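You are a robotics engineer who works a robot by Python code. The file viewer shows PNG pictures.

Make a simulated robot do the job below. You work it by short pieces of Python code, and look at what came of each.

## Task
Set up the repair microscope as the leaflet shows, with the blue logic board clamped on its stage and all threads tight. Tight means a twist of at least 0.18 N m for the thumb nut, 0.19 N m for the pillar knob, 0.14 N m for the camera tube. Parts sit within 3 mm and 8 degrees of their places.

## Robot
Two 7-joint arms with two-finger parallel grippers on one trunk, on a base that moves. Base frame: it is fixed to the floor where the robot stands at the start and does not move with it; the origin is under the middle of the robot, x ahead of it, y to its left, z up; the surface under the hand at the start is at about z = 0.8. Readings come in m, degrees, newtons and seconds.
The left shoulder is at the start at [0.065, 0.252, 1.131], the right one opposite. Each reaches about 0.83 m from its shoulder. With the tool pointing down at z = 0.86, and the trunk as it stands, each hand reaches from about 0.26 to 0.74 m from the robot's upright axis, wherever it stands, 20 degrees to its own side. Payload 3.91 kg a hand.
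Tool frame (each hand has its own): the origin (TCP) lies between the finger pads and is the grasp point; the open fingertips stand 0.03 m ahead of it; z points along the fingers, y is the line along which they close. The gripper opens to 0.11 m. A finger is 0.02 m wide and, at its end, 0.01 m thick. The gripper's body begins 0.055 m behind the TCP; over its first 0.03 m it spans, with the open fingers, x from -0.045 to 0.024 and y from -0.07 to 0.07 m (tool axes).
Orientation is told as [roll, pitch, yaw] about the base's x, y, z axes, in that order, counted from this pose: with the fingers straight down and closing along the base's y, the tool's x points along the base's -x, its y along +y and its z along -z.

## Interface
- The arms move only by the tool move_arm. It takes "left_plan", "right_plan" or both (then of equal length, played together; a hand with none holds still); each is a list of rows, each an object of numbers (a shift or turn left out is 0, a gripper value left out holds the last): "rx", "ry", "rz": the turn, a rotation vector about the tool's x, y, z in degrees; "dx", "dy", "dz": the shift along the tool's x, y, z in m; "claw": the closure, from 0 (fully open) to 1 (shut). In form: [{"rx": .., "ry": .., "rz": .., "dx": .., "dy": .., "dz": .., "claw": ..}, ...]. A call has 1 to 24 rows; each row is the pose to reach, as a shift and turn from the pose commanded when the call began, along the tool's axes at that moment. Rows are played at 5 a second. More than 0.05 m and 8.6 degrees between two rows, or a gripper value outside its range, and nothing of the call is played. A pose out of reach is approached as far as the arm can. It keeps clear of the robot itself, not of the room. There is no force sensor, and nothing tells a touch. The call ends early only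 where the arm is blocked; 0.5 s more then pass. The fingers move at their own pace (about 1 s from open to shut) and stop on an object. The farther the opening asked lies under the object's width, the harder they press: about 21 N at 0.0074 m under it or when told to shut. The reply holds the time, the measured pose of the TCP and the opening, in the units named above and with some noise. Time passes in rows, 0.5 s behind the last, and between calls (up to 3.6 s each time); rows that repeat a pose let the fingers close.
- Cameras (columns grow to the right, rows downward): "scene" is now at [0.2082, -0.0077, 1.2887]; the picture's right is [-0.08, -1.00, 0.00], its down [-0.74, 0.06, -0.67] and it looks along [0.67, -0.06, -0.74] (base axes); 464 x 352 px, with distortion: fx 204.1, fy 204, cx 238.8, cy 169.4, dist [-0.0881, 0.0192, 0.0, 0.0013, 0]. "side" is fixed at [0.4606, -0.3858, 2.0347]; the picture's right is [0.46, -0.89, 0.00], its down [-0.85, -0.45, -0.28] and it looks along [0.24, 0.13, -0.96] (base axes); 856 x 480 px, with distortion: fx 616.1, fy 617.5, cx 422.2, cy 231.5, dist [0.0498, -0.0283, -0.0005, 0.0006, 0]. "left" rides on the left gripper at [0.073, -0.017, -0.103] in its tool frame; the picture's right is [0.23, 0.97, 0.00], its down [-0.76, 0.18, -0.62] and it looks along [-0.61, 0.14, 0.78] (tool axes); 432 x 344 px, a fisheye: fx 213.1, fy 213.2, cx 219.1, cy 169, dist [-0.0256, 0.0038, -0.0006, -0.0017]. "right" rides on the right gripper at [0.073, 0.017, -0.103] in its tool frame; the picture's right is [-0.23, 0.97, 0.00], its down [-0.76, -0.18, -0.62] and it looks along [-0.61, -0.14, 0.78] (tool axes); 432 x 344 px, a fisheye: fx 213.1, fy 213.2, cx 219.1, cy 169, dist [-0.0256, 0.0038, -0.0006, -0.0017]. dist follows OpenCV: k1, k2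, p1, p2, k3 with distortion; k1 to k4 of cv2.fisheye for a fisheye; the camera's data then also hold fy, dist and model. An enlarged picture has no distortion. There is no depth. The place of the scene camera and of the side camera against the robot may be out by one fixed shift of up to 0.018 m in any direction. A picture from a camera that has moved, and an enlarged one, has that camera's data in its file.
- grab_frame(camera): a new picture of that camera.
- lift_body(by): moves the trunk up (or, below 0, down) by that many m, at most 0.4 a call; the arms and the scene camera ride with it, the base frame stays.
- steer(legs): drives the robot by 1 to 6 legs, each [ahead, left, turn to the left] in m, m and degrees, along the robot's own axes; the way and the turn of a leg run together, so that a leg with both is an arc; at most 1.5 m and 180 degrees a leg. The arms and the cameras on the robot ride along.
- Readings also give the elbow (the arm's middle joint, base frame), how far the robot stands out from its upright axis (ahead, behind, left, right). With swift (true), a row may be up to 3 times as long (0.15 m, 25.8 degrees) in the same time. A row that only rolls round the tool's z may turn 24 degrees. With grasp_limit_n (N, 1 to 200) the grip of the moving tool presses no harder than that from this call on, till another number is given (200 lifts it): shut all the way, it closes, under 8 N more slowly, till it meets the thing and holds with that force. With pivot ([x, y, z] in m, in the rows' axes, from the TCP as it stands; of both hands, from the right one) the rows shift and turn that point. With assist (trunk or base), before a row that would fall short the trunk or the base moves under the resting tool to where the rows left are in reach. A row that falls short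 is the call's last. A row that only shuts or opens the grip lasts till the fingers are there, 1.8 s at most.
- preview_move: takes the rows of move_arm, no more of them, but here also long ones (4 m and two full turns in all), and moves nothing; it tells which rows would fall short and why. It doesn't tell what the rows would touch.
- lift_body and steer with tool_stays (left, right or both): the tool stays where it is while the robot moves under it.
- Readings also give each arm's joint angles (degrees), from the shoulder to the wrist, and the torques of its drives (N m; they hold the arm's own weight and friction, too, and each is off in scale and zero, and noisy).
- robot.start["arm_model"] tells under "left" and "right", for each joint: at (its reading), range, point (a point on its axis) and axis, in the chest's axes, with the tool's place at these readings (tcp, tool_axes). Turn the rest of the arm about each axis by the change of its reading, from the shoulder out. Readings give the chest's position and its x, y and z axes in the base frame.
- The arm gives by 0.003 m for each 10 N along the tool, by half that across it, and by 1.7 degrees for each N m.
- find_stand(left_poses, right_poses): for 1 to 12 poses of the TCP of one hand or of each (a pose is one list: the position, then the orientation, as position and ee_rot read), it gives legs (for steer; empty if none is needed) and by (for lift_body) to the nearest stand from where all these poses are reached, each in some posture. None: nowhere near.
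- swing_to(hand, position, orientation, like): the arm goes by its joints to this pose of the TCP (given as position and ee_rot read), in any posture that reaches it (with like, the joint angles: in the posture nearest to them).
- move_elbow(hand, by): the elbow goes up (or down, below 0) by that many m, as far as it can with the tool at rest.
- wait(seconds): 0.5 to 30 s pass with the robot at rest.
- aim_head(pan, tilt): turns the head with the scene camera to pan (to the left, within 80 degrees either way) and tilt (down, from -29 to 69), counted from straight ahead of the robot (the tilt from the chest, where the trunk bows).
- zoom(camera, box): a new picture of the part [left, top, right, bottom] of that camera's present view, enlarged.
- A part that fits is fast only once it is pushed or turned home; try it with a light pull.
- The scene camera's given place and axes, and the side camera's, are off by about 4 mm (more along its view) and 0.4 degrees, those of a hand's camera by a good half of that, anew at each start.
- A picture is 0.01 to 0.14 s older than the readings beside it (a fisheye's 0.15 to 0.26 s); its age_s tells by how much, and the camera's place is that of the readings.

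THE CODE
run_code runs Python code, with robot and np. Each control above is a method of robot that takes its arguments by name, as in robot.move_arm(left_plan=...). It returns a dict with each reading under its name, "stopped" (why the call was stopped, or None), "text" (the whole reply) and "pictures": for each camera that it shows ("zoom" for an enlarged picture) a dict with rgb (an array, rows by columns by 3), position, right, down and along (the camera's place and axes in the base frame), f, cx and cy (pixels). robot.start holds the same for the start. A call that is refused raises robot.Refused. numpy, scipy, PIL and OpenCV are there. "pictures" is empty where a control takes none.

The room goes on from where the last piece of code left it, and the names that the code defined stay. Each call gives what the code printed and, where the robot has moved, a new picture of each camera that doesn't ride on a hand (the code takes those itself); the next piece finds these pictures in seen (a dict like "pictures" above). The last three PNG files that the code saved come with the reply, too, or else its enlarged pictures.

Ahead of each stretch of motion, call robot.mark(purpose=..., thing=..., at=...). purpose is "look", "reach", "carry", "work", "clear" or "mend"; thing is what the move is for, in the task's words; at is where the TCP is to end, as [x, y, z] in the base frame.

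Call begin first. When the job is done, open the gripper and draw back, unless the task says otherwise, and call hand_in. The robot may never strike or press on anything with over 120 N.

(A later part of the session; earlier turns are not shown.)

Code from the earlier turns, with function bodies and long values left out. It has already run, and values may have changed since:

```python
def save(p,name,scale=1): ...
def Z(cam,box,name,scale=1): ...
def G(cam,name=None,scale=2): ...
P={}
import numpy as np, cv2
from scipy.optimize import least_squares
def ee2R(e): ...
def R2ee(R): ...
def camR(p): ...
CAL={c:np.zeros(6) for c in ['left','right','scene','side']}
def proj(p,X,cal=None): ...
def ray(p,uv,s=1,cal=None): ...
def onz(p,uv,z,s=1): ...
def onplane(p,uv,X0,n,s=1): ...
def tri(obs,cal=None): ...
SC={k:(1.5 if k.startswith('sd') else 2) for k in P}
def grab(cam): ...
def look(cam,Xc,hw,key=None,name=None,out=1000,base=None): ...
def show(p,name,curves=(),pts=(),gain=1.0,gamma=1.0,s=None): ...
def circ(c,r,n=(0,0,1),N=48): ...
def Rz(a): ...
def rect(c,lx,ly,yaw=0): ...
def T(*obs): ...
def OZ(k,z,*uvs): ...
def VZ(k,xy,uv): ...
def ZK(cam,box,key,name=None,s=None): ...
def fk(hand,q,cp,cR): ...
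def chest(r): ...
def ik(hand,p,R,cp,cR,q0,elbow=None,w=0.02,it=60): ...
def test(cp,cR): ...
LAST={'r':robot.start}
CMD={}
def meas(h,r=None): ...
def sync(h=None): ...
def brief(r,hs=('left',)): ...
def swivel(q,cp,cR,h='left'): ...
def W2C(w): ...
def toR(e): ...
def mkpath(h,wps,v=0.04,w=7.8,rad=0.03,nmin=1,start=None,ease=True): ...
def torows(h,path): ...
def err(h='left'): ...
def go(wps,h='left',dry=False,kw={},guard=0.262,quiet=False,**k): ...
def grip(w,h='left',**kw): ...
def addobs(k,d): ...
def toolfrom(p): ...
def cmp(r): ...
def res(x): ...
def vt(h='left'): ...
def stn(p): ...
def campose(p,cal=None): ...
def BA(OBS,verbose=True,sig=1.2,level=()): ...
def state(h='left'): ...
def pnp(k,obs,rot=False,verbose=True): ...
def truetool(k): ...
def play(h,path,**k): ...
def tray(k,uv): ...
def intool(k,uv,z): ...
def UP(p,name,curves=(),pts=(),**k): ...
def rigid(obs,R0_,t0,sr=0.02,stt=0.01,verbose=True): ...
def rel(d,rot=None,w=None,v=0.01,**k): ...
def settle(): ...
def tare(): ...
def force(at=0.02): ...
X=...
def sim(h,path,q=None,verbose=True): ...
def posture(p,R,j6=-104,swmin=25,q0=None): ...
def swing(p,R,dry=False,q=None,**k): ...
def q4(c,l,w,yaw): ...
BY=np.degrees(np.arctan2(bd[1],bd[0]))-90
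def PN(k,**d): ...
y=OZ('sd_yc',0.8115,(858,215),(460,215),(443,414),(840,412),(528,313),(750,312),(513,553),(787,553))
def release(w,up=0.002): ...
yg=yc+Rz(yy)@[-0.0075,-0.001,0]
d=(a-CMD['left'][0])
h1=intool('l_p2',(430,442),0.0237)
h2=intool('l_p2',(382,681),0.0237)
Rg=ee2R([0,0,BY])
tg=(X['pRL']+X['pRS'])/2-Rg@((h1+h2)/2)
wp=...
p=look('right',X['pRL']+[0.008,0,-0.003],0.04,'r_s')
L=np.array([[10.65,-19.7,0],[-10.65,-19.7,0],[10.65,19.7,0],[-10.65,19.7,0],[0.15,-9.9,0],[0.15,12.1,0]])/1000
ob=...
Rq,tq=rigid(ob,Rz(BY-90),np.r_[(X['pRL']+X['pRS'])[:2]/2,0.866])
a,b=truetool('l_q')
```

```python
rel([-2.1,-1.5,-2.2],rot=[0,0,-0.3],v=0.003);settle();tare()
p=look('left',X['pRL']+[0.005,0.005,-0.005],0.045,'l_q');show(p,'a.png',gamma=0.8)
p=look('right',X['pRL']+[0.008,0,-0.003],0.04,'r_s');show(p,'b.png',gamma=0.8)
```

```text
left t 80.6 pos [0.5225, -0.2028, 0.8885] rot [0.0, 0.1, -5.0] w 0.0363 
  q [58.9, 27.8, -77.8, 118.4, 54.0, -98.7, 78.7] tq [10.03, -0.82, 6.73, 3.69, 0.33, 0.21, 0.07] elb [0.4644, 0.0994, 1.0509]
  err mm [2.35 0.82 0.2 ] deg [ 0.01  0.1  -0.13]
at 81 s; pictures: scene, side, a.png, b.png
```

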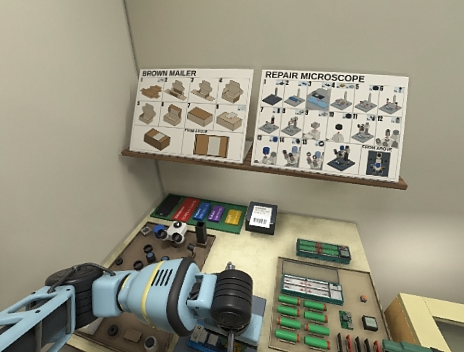

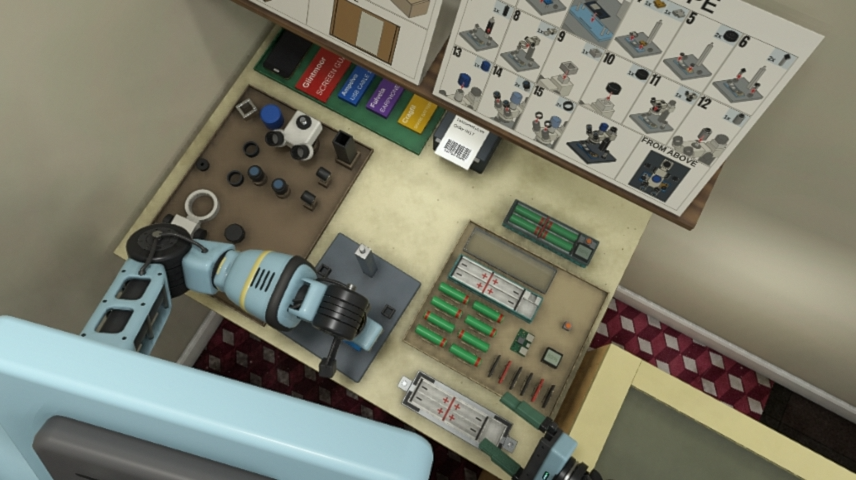

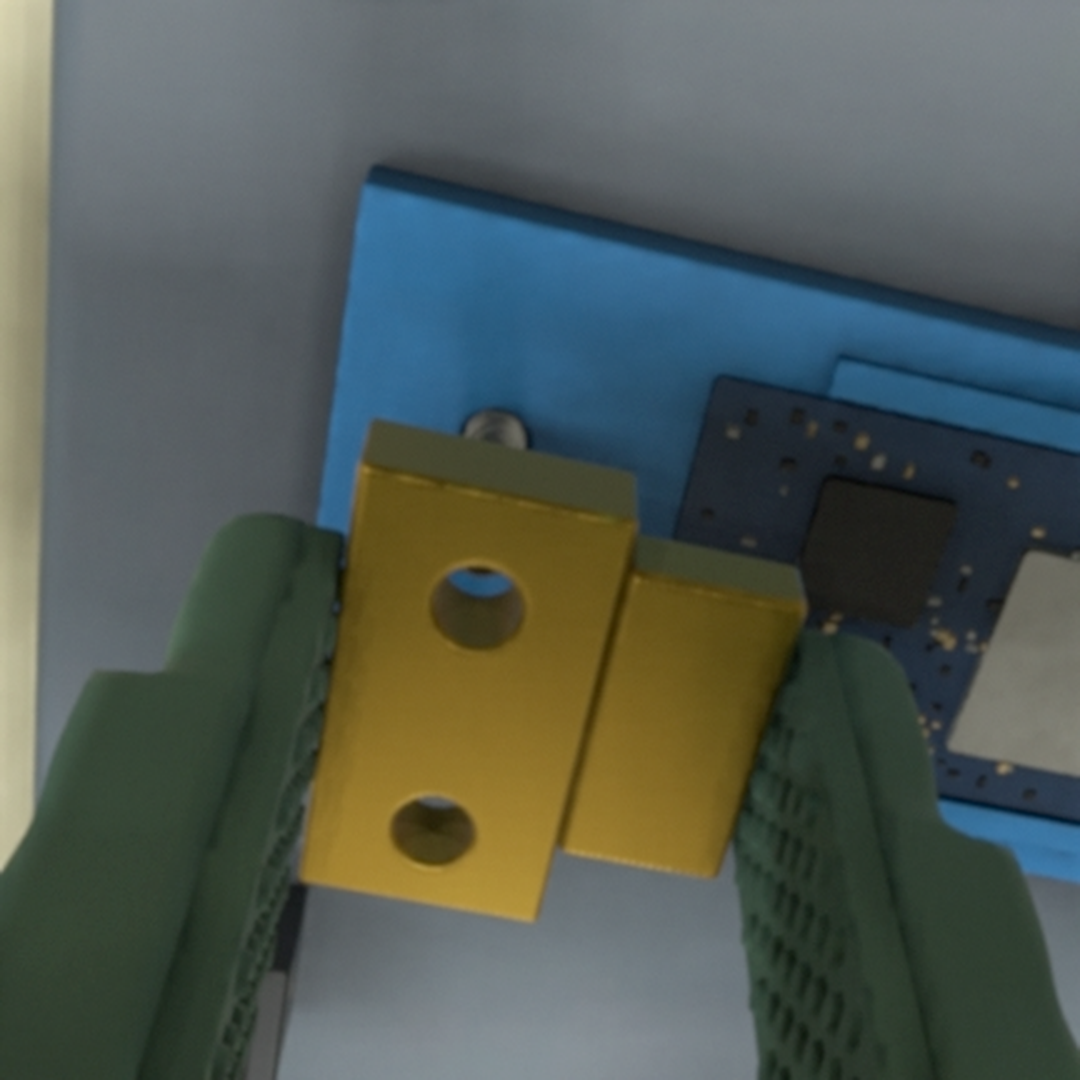

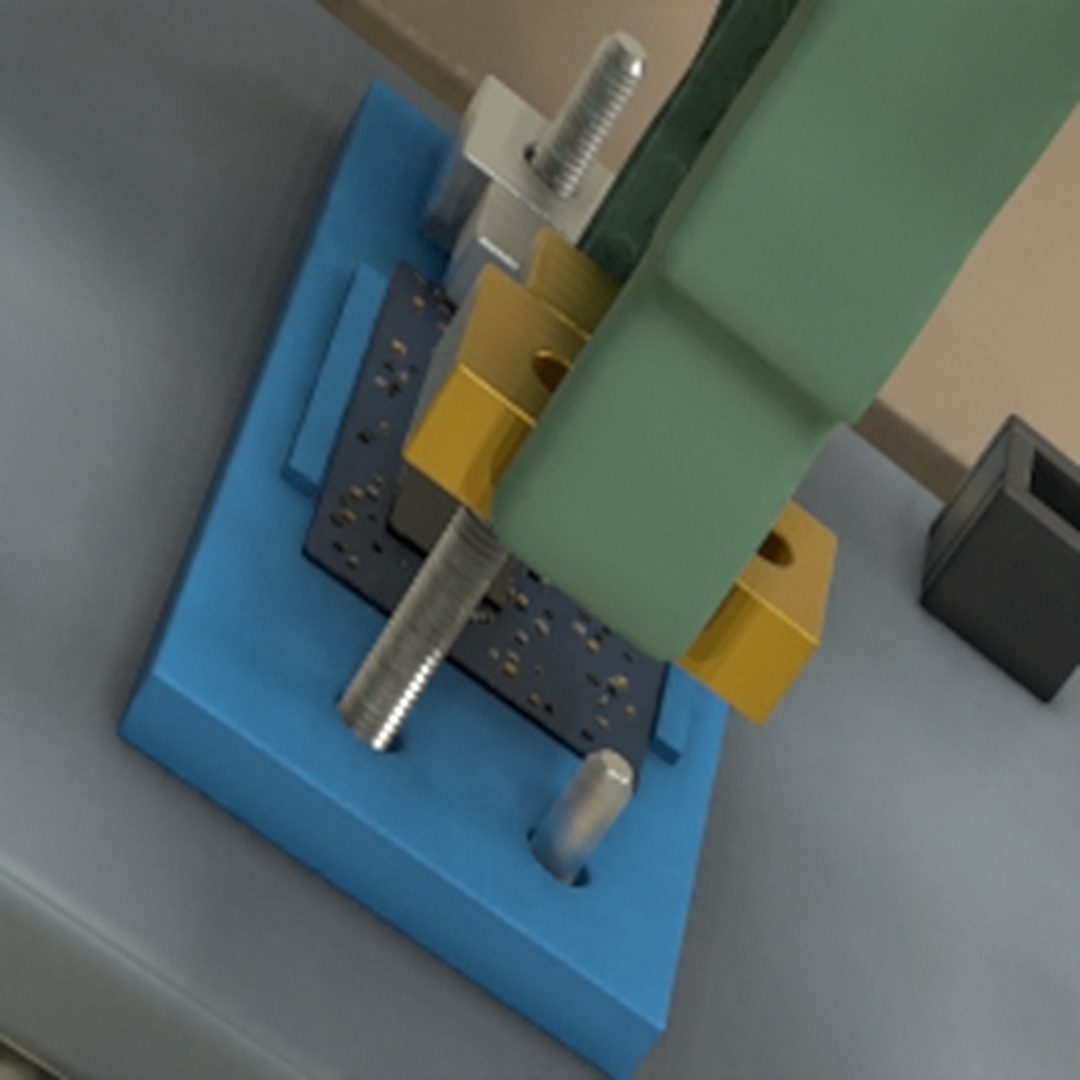

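```python
PN('l_q',sC3=(362,183),BNR=(717,374),rfR=(829,396))
PN('r_s',pLL=(626,44),pRS=(612,762),sC3=(155,672),sC4=(666,1029),BNR=(303,548),rfR=(309,485),rbR=(655,740))
ob=[('l_q',L[i],uv) for i,uv in enumerate(((363,465),(637,522),(302,881),(535,923),(478,605),(433,831)))]+[('r_s',L[i],uv) for i,uv in enumerate(((463,366),(486,265),(818,642),(837,533)))]
Rq,tq=rigid(ob,Rz(BY-90),np.r_[(X['pRL']+X['pRS'])[:2]/2,0.864])
e1=(Rq@L[4]+tq-X['pRL'])*1000;print(e1,(Rq@L[5]+tq-X['pRS'])*1000)
if np.hypot(*e1[:2])<1.2:
    p0,R=CMD['left'];d=np.r_[-e1[:2]*0.7/1000,0]
    go([(p0+d+[0,0,-0.001],None,None,0.003),(p0+d+[0,0,-0.013],None,None,0.004)],rad=0.001);force()
    p=look('right',X['pRL']+[0.008,0,-0.008],0.04,'r_s');show(p,'b.png',gamma=0.8)
```

```text
pnp l_q [ 1.19  1.61 -1.53] [-0.01 -0.    0.06] res [-0.8  2.7  0.1  1.5  0.9 -4.3]
pnp r_s [-0.01 -0.29 -0.66] [ 0.08  0.02 -0.01] res [ 0.  -0.5  1.6  1.7 -1.7  1.1 -2.8  1.  -0.1 -1.2  4.4  0.7 -1.4 -3.1]
shift [-1.53  0.52 -0.44] turn [-0.27 -0.15  0.06] res [-0.3  0.6 -0.6  1.1  1.   0.2  1.3 -0.9 -1.3  3.7 -0.4  2.  -7.1 -0.5  0.3 -0.7  0.6 -1.2 -1.3  1.8]
[-0.4419  0.2936 11.7698] [-0.4467  0.2793 26.3635]
left t 82.4 pos [0.5222, -0.2017, 0.8755] rot [0.0, 0.1, -5.0] w 0.0363 
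  q [57.9, 27.7, -78.6, 116.9, 52.6, -97.3, 77.9] tq [9.33, -0.54, 6.74, 3.85, 0.36, 0.29, 0.1] elb [0.4637, 0.0983, 1.0473]
  err mm [1.74 2.12 0.2 ] deg [ 0.01  0.1  -0.13]
  hand pushes with F [-0.1 -0.4 -0.8] M [0.03 0.01 0.  ] dtq [-0.41 -0.16 -0.15 -0.09  0.04  0.04  0.  ]
at 82 s; pictures: scene, side, b.png
```

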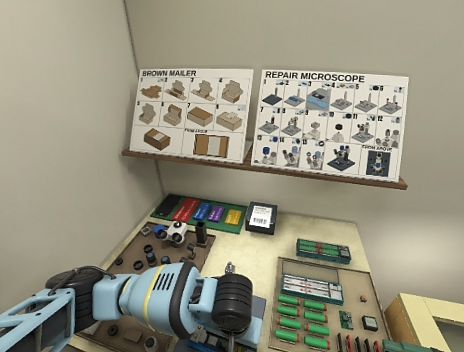

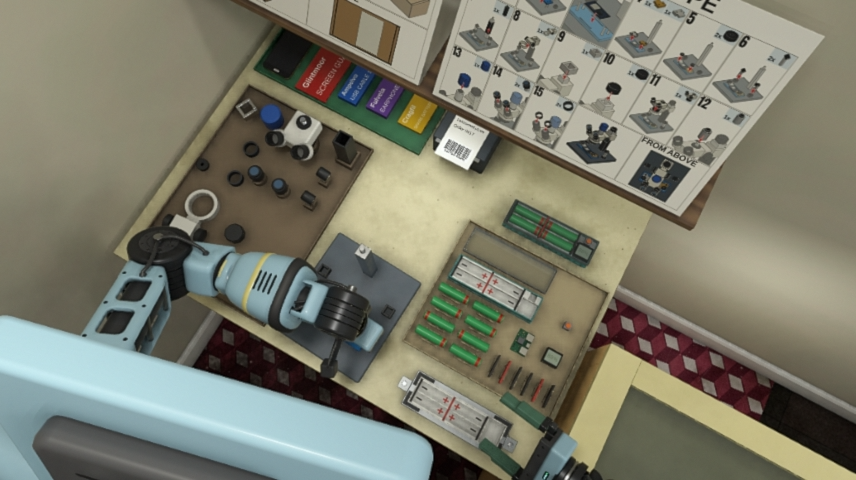

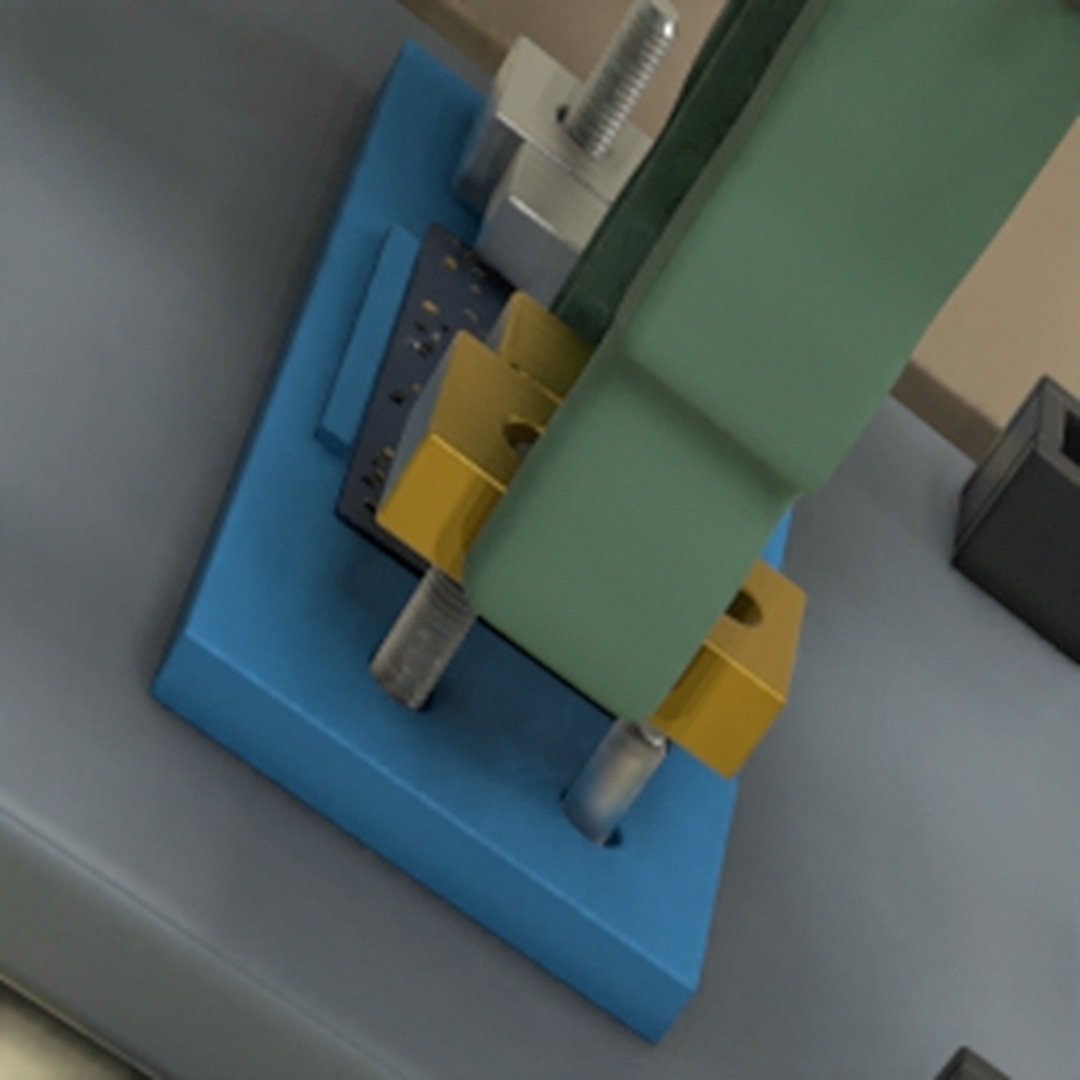

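```python
rel([0,0,-16],v=0.004);settle();force()
p=look('left',X['pRL']+[0.008,0.005,-0.015],0.04,'l_q');show(p,'a.png',gamma=0.8)
p=look('side',X['nut1'],0.02,'sd_n1');show(p,'b.png',gamma=0.6)
p=look('side',X['nut2'],0.025,'sd_n2');show(p,'c.png',gamma=0.6)
```

```text
left t 83.9 pos [0.5242, -0.2031, 0.8615] rot [0.0, 0.0, -5.0] w 0.0363 
  q [56.8, 27.6, -79.4, 115.1, 50.9, -95.4, 76.8] tq [8.72, 0.52, 6.22, 3.19, 0.11, 0.4, 0.09] elb [0.4582, 0.0979, 1.0401]
  err mm [3.74 0.72 2.2 ] deg [ 0.    0.   -0.13]
  hand pushes with F [ 0.1  0.8 -3.1] M [-0.12 -0.15  0.03] dtq [-0.78  1.   -0.73 -0.56 -0.19 -0.01  0.03]
at 84 s; pictures: scene, side, a.png, b.png, c.png
```

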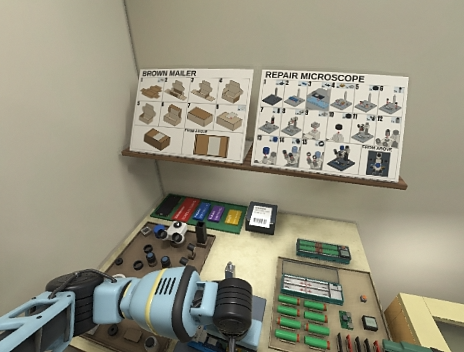

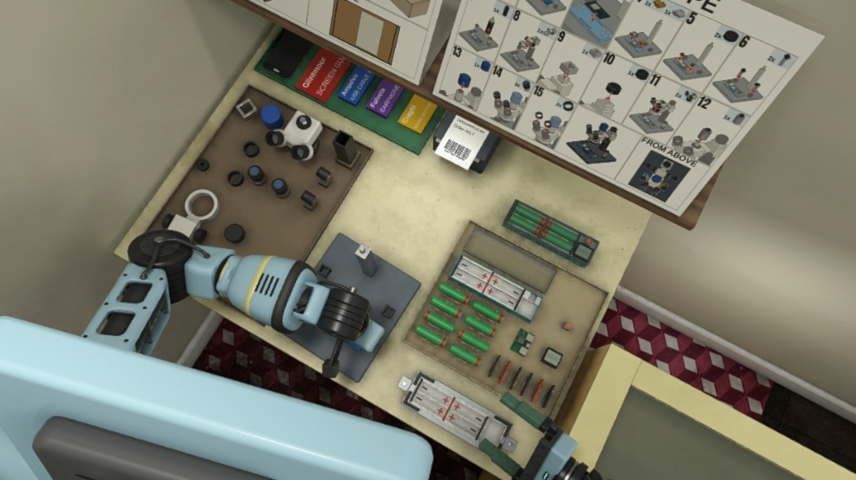

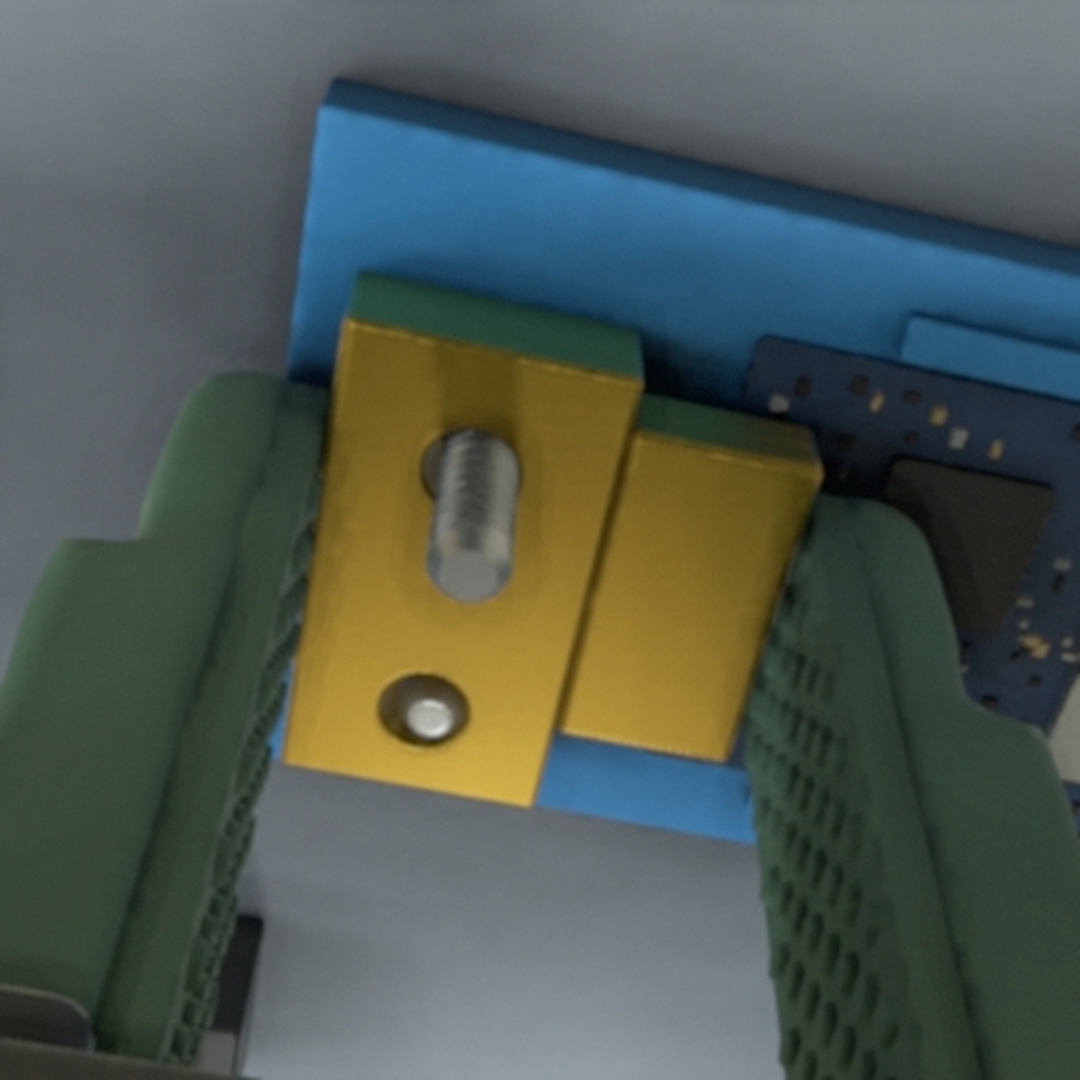

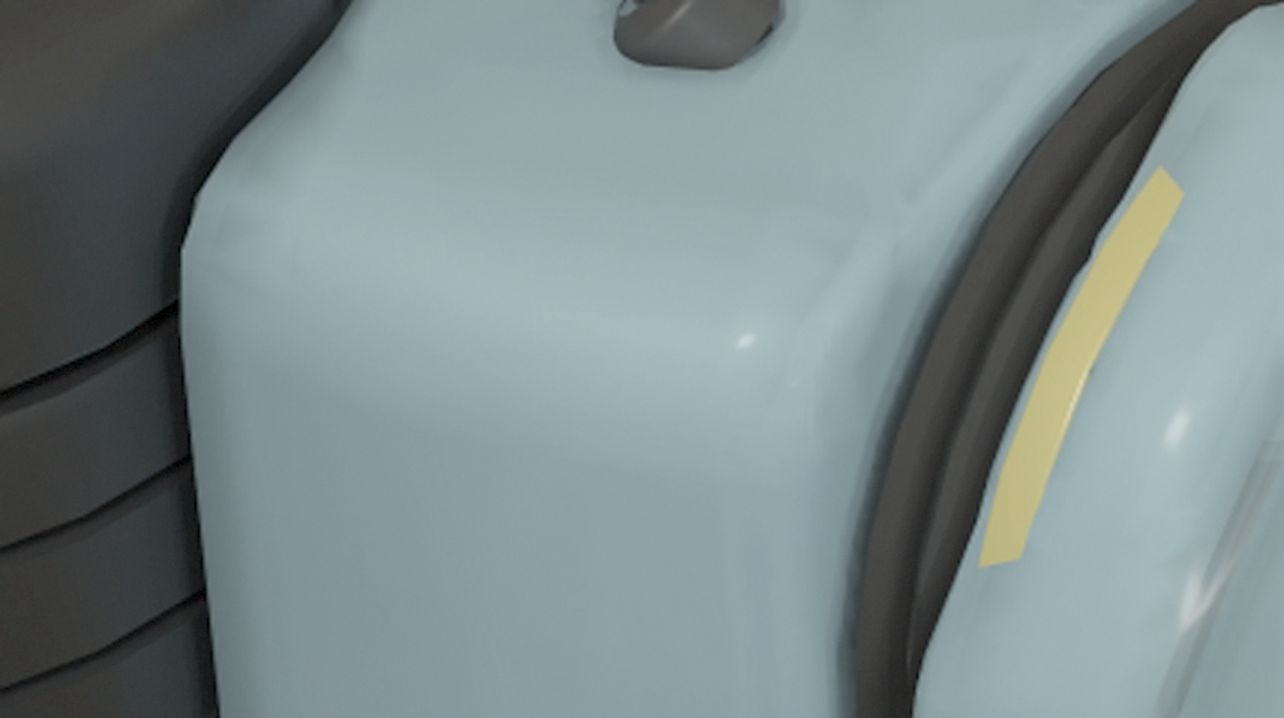

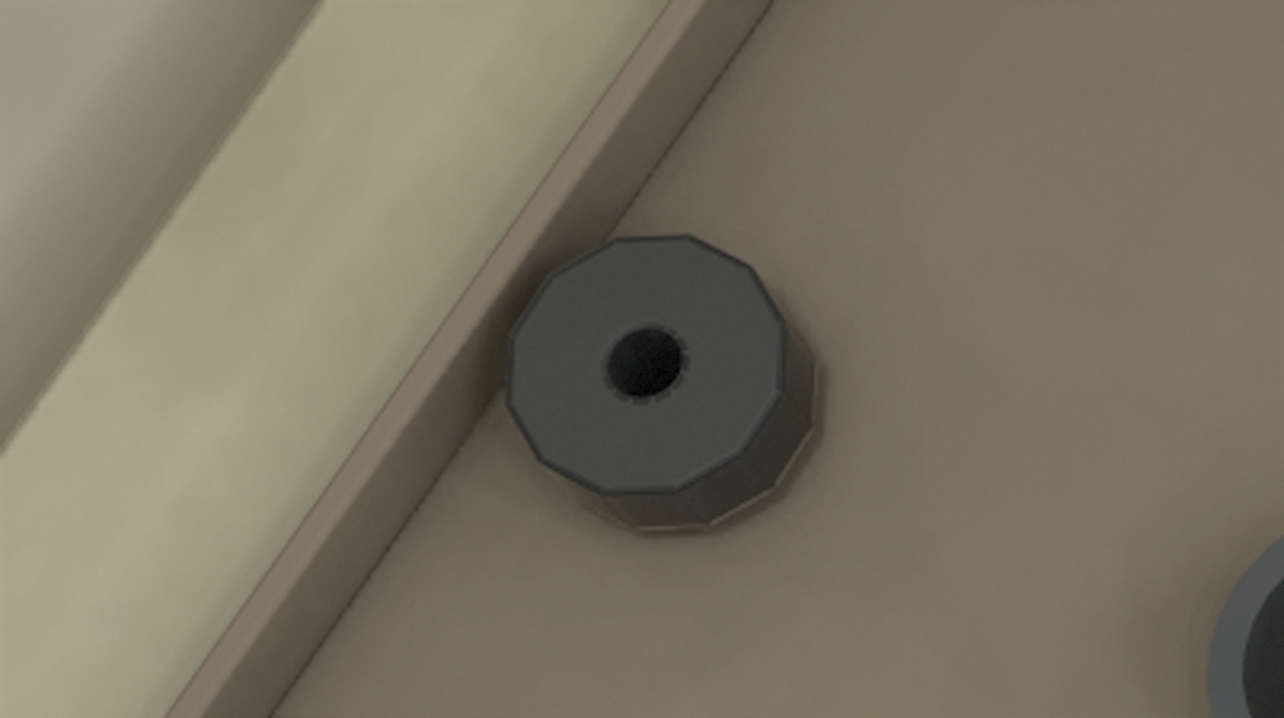

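```python
def poly(k,z,uvs,n):
    v=OZ(k,z,*uvs);c=v.mean(0) if len(v)==n else None
    if c is None:
        A=np.c_[2*v[:,:2],np.ones(len(v))];s=np.linalg.lstsq(A,(v[:,:2]**2).sum(1),rcond=None)[0];c=np.r_[s[:2],z]
    d=v-c;an=np.arctan2(d[:,1],d[:,0]);ph=np.degrees(np.angle(np.exp(1j*n*an).mean()))/n;r=np.linalg.norm(d,axis=1).mean()
    print('centre',c,'R %.4f flats %.4f'%(r,2*r*np.cos(np.pi/n)),'flat normal at %.1f mod %.1f'%((ph+180/n)%(360/n),360/n));return c,r,(ph+180/n)%(360/n)
n2,nr,nph=poly('sd_n2',0.8132,[(690,235),(752,266),(786,323),(783,393),(743,454),(678,492),(601,493),(540,461),(506,403),(510,339),(550,277),(613,239)],12)
ny=nph+30*np.round((88-nph)/30);print(ny)
pre,st=release(0.044,0.0012);ng=n2*[1,1,0]
wp=[(st[0]*[1,1,0]+[0,0,0.90],None,0.044,0.025),([0.545,-0.07,0.915],[0,0,25],0.035),(ng+[-0.015,-0.03,0.905],[0,0,ny]),(ng+[0,0,0.88],None,None,0.02),(ng+[0,0,0.854],None,None,0.02)]
path=pre+mkpath('left',wp,start=st);q,e,ey=sim('left',path)
```

```text
centre [0.6775 0.2598 0.8132] R 0.0129 flats 0.0250 flat normal at 0.6 mod 30.0
90.56603767812008
sim left rows 20 err 0.0000 elbow ymax 0.264 zmin 1.039 end [0.379 0.24  1.119] q [ 54.  58. -52.  65.  70. -78.  92.] j6 -100..-78 j7 77..101 j2min 27
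at 84 s; pictures: none, as the robot has not moved
```

```python
robot.mark(purpose='clear',thing='brass clamp',at=list(st[0]*[1,1,0]+[0,0,0.915]))
play('left',pre+mkpath('left',[(st[0]*[1,1,0]+[0,0,0.915],None,0.044,0.025)],start=st),quiet=True)
q=swing(ng+[0,0,0.90],[0,0,ny],dry=True)
```

```text
swing q [  40.   40.   -2.   71.   36. -103.   80.] err 0.0000 sw 37 elbow [0.382 0.185 1.042] ymax 0.185
   tip [ 0.522 -0.203  0.887] [-0. -0. -5.]
   tip [ 0.582 -0.178  0.892] [-1. -2.  7.]
   tip [ 0.634 -0.138  0.897] [-3. -4. 19.]
   tip [ 0.677 -0.084  0.899] [-3. -4. 32.]
   tip [ 0.706 -0.02   0.898] [-4. -4. 44.]
   tip [0.721 0.05  0.895] [-4. -4. 56.]
   tip [0.72  0.123 0.889] [-3. -3. 68.]
   tip [0.705 0.194 0.88 ] [-2. -1. 79.]
   tip [0.677 0.26  0.87 ] [ 0.  0. 91.]
at 86 s; pictures: scene, side
```

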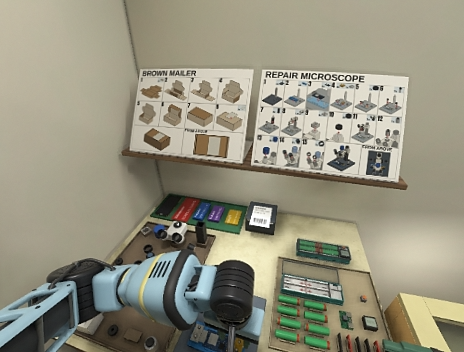

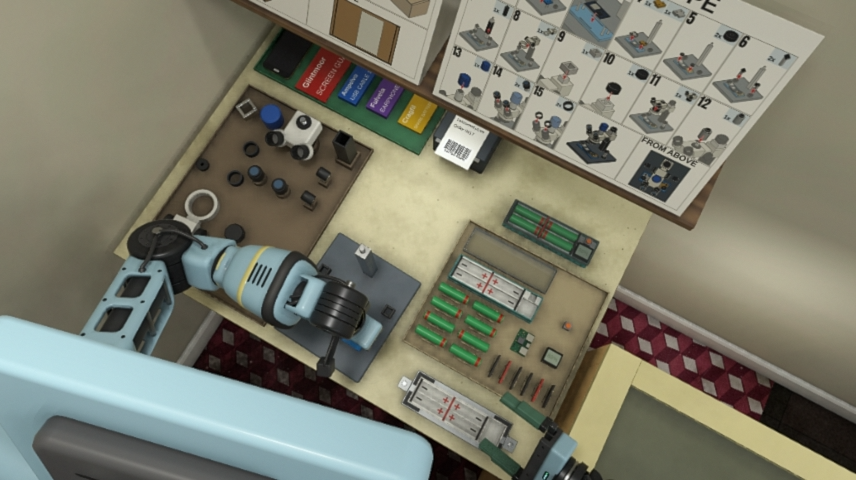

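```python
for via in ([0.60,0.02,0.91],[0.65,0.04,0.905],[0.68,0.06,0.905]):
    wp=[([0.54,-0.07,0.91],[0,0,25],0.035),(via,[0,0,55]),(ng+[0,-0.02,0.897],[0,0,ny]),(ng+[0,0,0.88],None,None,0.02),(ng+[0,0,0.854],None,None,0.02)]
    q,e,ey=sim('left',mkpath('left',wp,rad=0.04))
```

```text
sim left rows 17 err 0.0000 elbow ymax 0.255 zmin 1.056 end [0.378 0.239 1.116] q [ 53.  57. -50.  65.  70. -78.  92.] j6 -102..-78 j7 82..104 j2min 30
sim left rows 17 err 0.0000 elbow ymax 0.249 zmin 1.056 end [0.378 0.239 1.116] q [ 53.  57. -50.  65.  69. -78.  92.] j6 -102..-78 j7 82..98 j2min 30
sim left rows 17 err 0.0000 elbow ymax 0.248 zmin 1.056 end [0.378 0.239 1.116] q [ 53.  57. -50.  65.  70. -78.  92.] j6 -102..-78 j7 82..97 j2min 30
at 86 s; pictures: none, as the robot has not moved
```

```python
robot.mark(purpose='reach',thing='thumb nut',at=list(ng+[0,0,0.834]))
wp=[([0.54,-0.07,0.912],[0,0,25],0.035),([0.645,0.04,0.908],[0,0,55]),(ng+[0,-0.02,0.897],[0,0,ny]),(ng+[0,0,0.88],None,None,0.02),(ng+[0,0,0.854],None,None,0.02)]
go(wp,rad=0.04);settle();state()
def ngon(c,r,ph,n): return np.array([np.array(c)+r*np.array([np.cos(t),np.sin(t),0]) for t in np.radians(ph+180/n+np.arange(n+1)*360/n)])
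p=look('left',n2,0.03,'l_r');show(p,'a.png',[ngon(n2,nr,nph,12)],gamma=0.7)
p=look('right',n2+[0,0,0.005],0.035,'r_t');show(p,'b.png',[ngon(n2,nr,nph,12)],gamma=0.7)
```

```text
left t 89.9 pos [0.6775, 0.2594, 0.8548] rot [0.2, -0.1, 90.6] w 0.0352 
  q [53.6, 57.7, -50.8, 65.8, 69.8, -78.6, 92.4] tq [10.42, 10.8, 6.98, 1.43, 0.23, 0.3, 0.07] elb [0.3749, 0.2413, 1.1169]
  err mm [ 0.02 -0.38  0.8 ] deg [0.1  0.2  0.03]
cam-cmd [-1.   0.7  0.6] [ 0.21  0.16 -0.01] read-cmd [0.1 0.1 0.8]
at 90 s; pictures: scene, side, a.png, b.png
```

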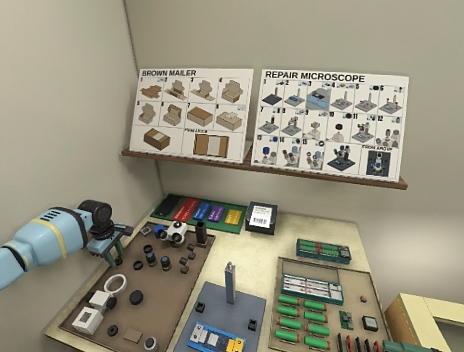

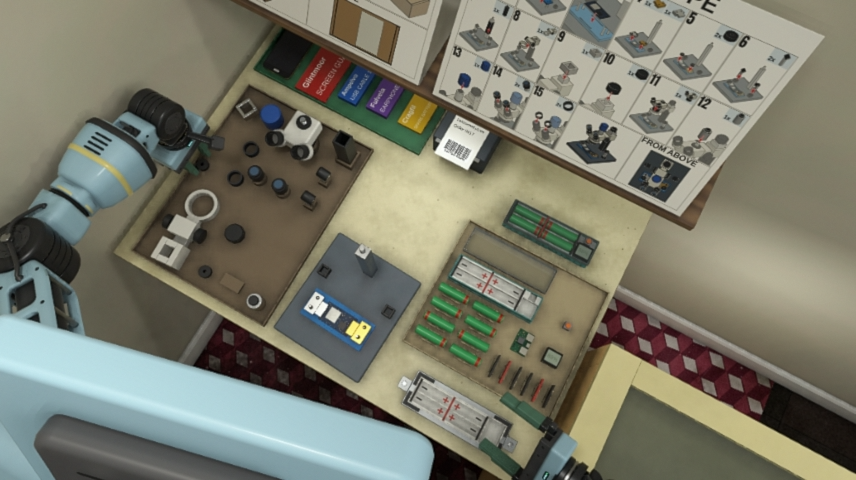

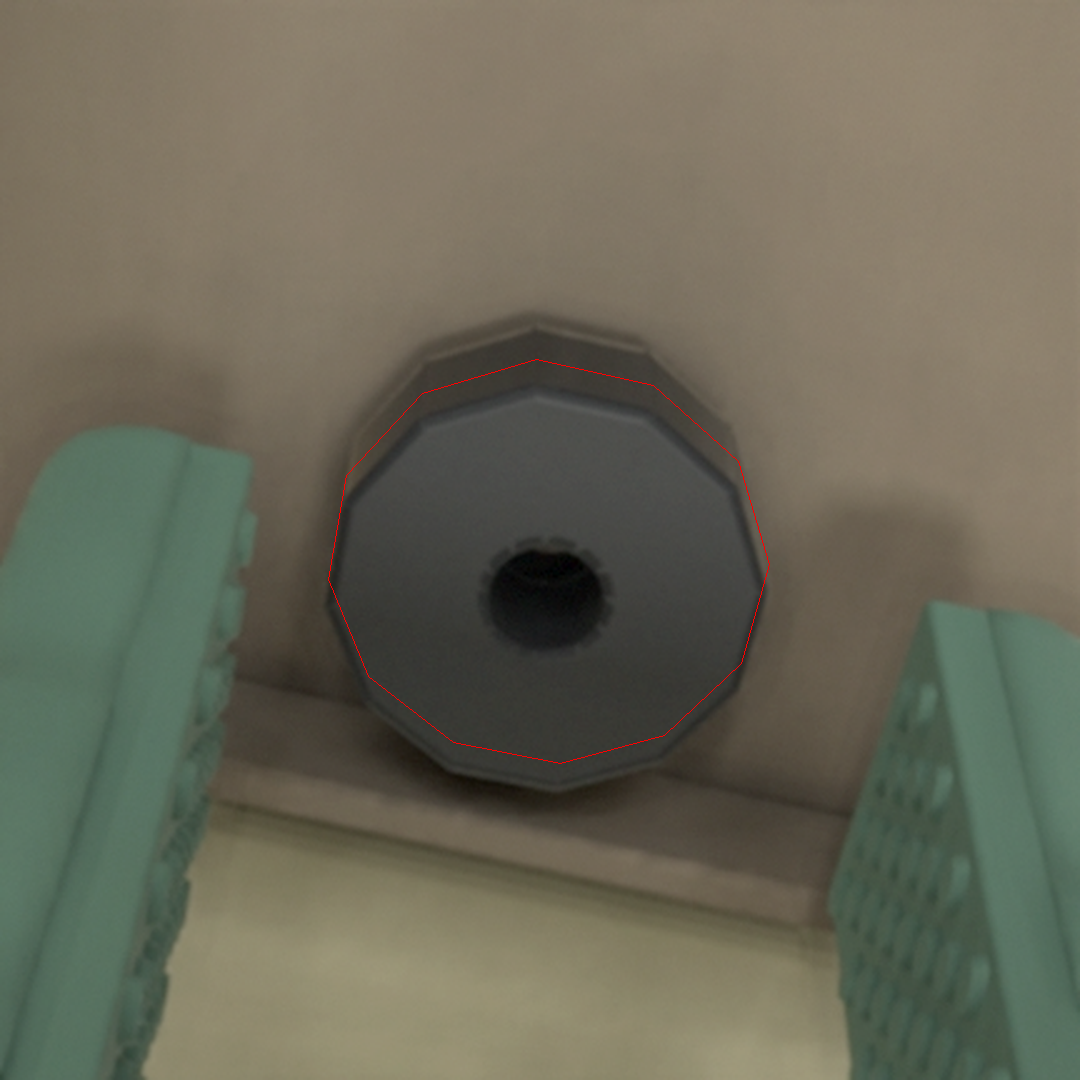

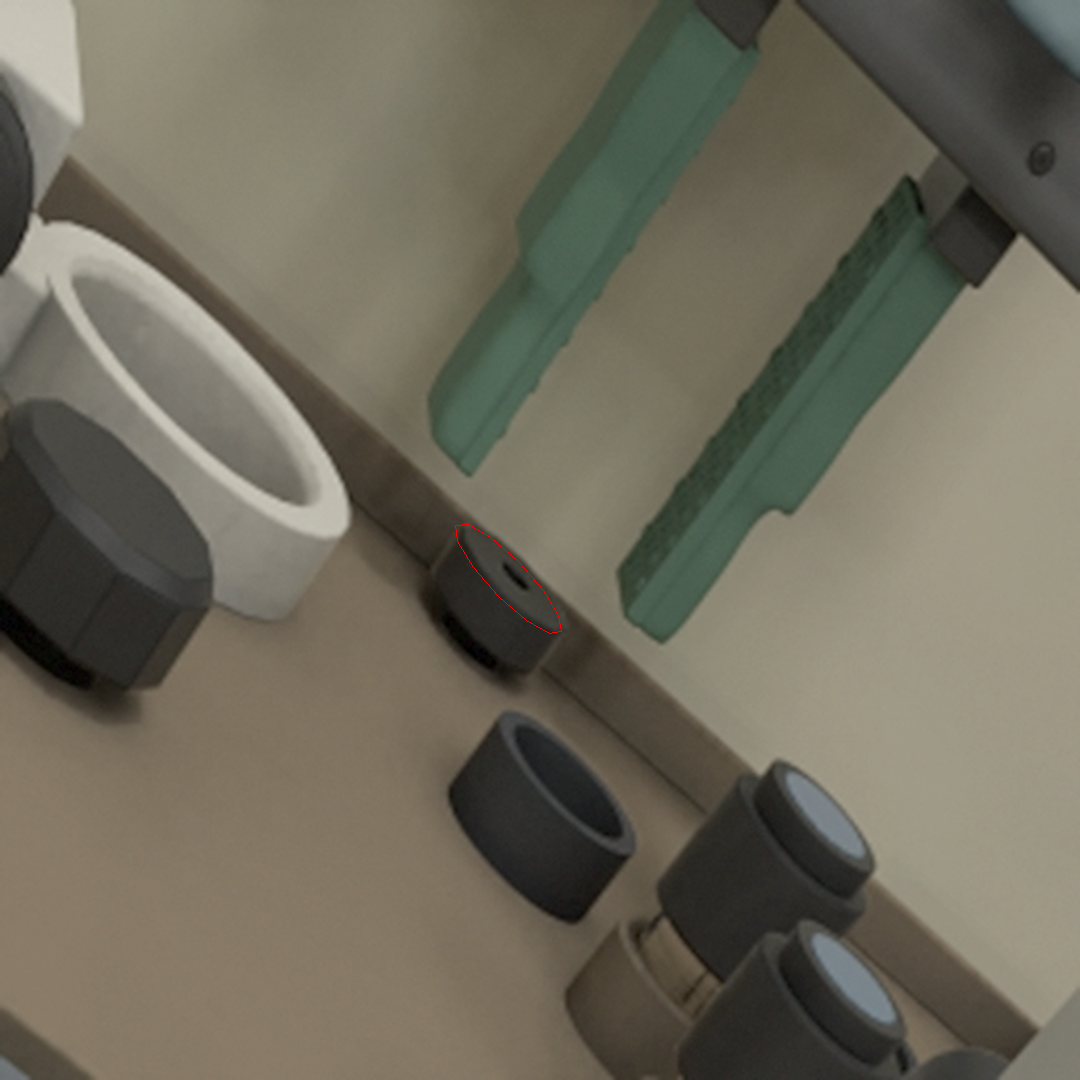

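```python
src=r'''
def locate(lk,lobs,rk=None,robs=(),tips=()):
    """true tool pose: left picture of known points, right picture of known points and of tool points"""
    pl=P[lk];pl['st']='S_'+lk;a0,b0=toolfrom(pl);keys=[pl['st']]
    if rk: P[rk]['st']='S_'+rk;keys.append('S_'+rk)
    def res(x):
        CAL[keys[0]]=np.r_[x[:3],0,0,0];o=[x[:3]/0.002]
        for Xp,uv in lobs:o.append(((proj(pl,np.array(Xp))+.5)*SC[lk]-.5-uv)/2)
        if rk:
            CAL[keys[1]]=np.r_[x[3:6],0,0,0];o.append(x[3:6]/0.002)
            for Xp,uv in robs:o.append(((proj(P[rk],np.array(Xp))+.5)*SC[rk]-.5-uv)/2)
            for tp_,uv in tips:o.append(((proj(P[rk],a0+x[:3]+b0@np.array(tp_))+.5)*SC[rk]-.5-uv)/3)
        return np.concatenate(o)
    s=least_squares(res,np.zeros(6 if rk else 3),x_scale=1e-3);res(s.x);a=a0+s.x[:3];d=a-CMD['left'][0]
    print('true tool',a,'minus cmd',(d*1000).round(2),'adj',(s.x*1000).round(1),'res',s.fun.round(1));return d
def shiftcmd(d): CMD['left']=(CMD['left'][0]+d,CMD['left'][1])
def tipc(sx,sy): return [sx*0.0097,sy*(LAST['r']['left_width']/2+0.0005),0.0295]
'''
open('lib6.py','a').write(src); exec(src)
N2=OZ('sd_n2',0.8139,(646,363))[0];print(N2)
d=locate('l_r',[(N2,(546,595))],'r_t',[(N2,(516,575))],[(tipc(1,1),(470,475)),(tipc(1,-1),(626,614))]);shiftcmd(d)
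go([([N2[0],N2[1],0.834],None)],v=0.01,quiet=True);grip(0.0);settle()
p=look('left',N2,0.03,'l_r2');show(p,'a.png',gamma=0.7)
p=look('right',n2+[0,0,0.005],0.035,'r_t2');show(p,'b.png',gamma=0.7)
```

```text
[0.6775 0.2595 0.8139]
true tool [0.6764 0.2599 0.8529] minus cmd [-1.05  0.15 -1.07] adj [-0.1 -0.6 -1.7 -0.6  0.4 -0.7] res [-0.  -0.3 -0.8  0.1  0.1 -0.3  0.2 -0.3 -0.   0.3  0.8  0.5 -0.9 -1.1]
left t 91.9 pos [0.6813, 0.2599, 0.8367] rot [0.2, -0.2, 90.6] w 0.0238 
  q [53.2, 55.6, -51.0, 62.0, 69.0, -76.7, 90.6] tq [10.48, 10.64, 6.69, 1.87, 0.3, 0.23, 0.14] elb [0.3845, 0.2335, 1.1099]
  err mm [3.84 0.41 2.7 ] deg [0.2  0.2  0.03]
at 92 s; pictures: scene, side, a.png, b.png
```

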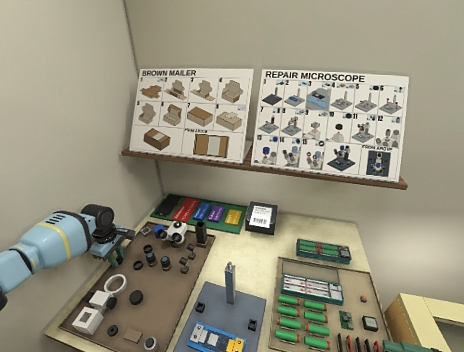

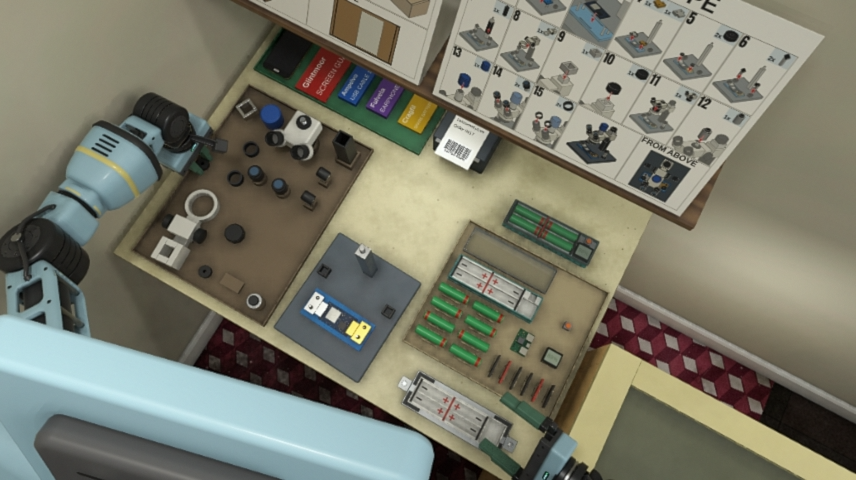

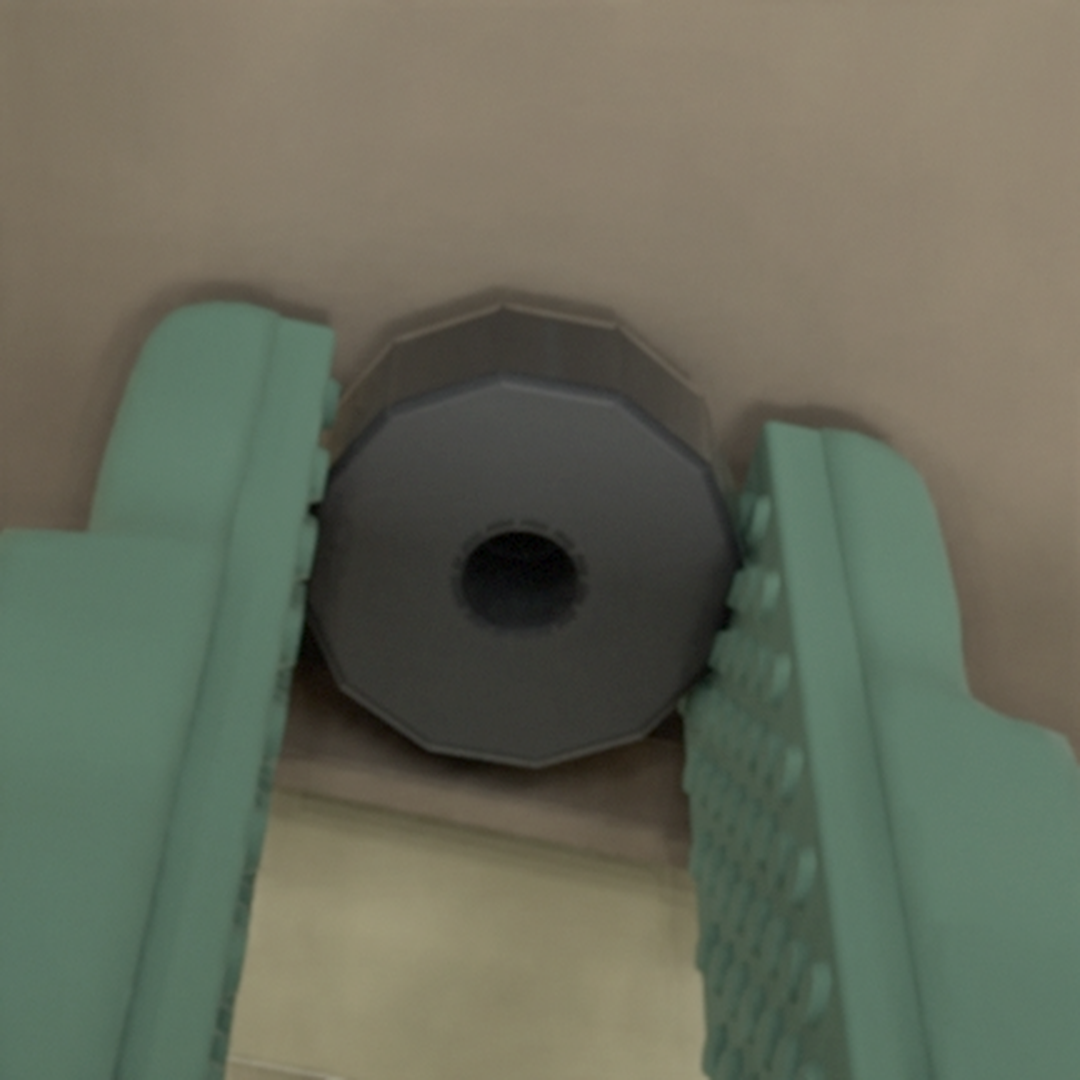

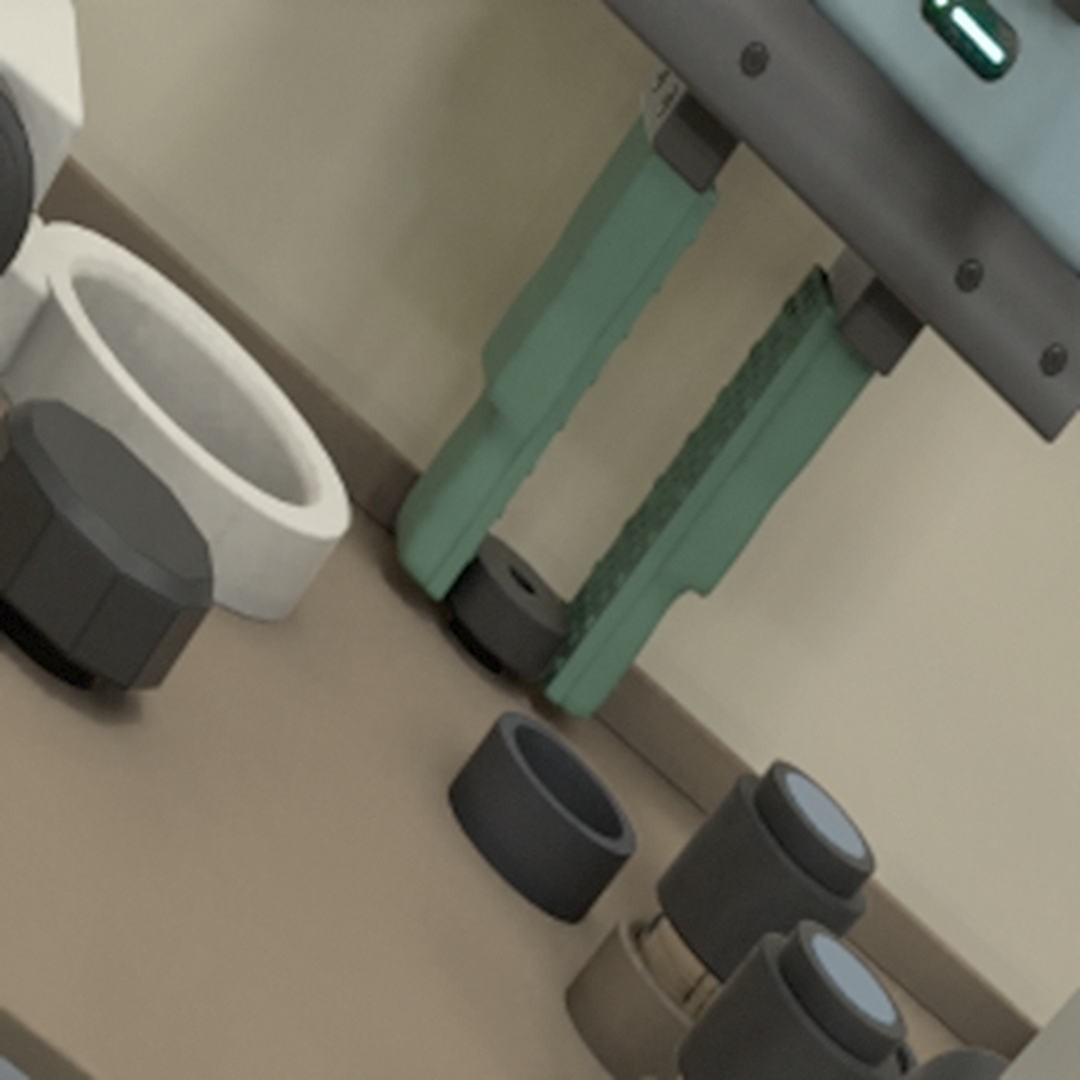

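```python
hn=intool('l_r2',(520,578),0.0203);print(hn)
Rn=ee2R([0,0,80]);tn=X['pRL']-Rn@hn;tn[2]=0
wp=[([N2[0],N2[1],0.897],None,None,0.025),([0.645,0.04,0.908],None),([0.535,-0.08,0.912],[0,0,83]),(tn+[0,0,0.908],Rn),(tn+[0,0,0.8885],None,None,0.012)]
q,e,ey=sim('left',mkpath('left',wp,rad=0.04))
robot.mark(purpose='carry',thing='thumb nut',at=list(tn+[0,0,0.885]))
if q[6]<168:
    go(wp,rad=0.04);settle();state();tare()
    p=look('left',X['pRL']+[0.003,0,-0.002],0.04,'l_s');show(p,'a.png',gamma=0.7)
    p=look('right',X['pRL']+[0.003,0,0.0],0.035,'r_u');show(p,'b.png',gamma=0.7)
```

```text
[ 0.0015 -0.0002  0.0203]
sim left rows 18 err 0.0000 elbow ymax 0.251 zmin 1.024 end [0.446 0.089 1.024] q [  53.   26.  -72.  119.   49. -104.  162.] j6 -106..-77 j7 92..162 j2min 26
left t 96.4 pos [0.5175, -0.2064, 0.8919] rot [0.2, 0.0, 80.1] w 0.0238 
  q [51.6, 25.3, -70.2, 119.2, 49.3, -105.2, 160.4] tq [8.61, -0.24, 5.76, 4.51, 0.24, 0.26, 0.1] elb [0.4453, 0.089, 1.0207]
  err mm [4.1  1.05 3.4 ] deg [0.03 0.2  0.1 ]
cam-cmd [2.7 1.7 3.3] [-0.08  0.05  0.13] read-cmd [4.  1.2 3.5]
at 97 s; pictures: scene, side, a.png, b.png
```

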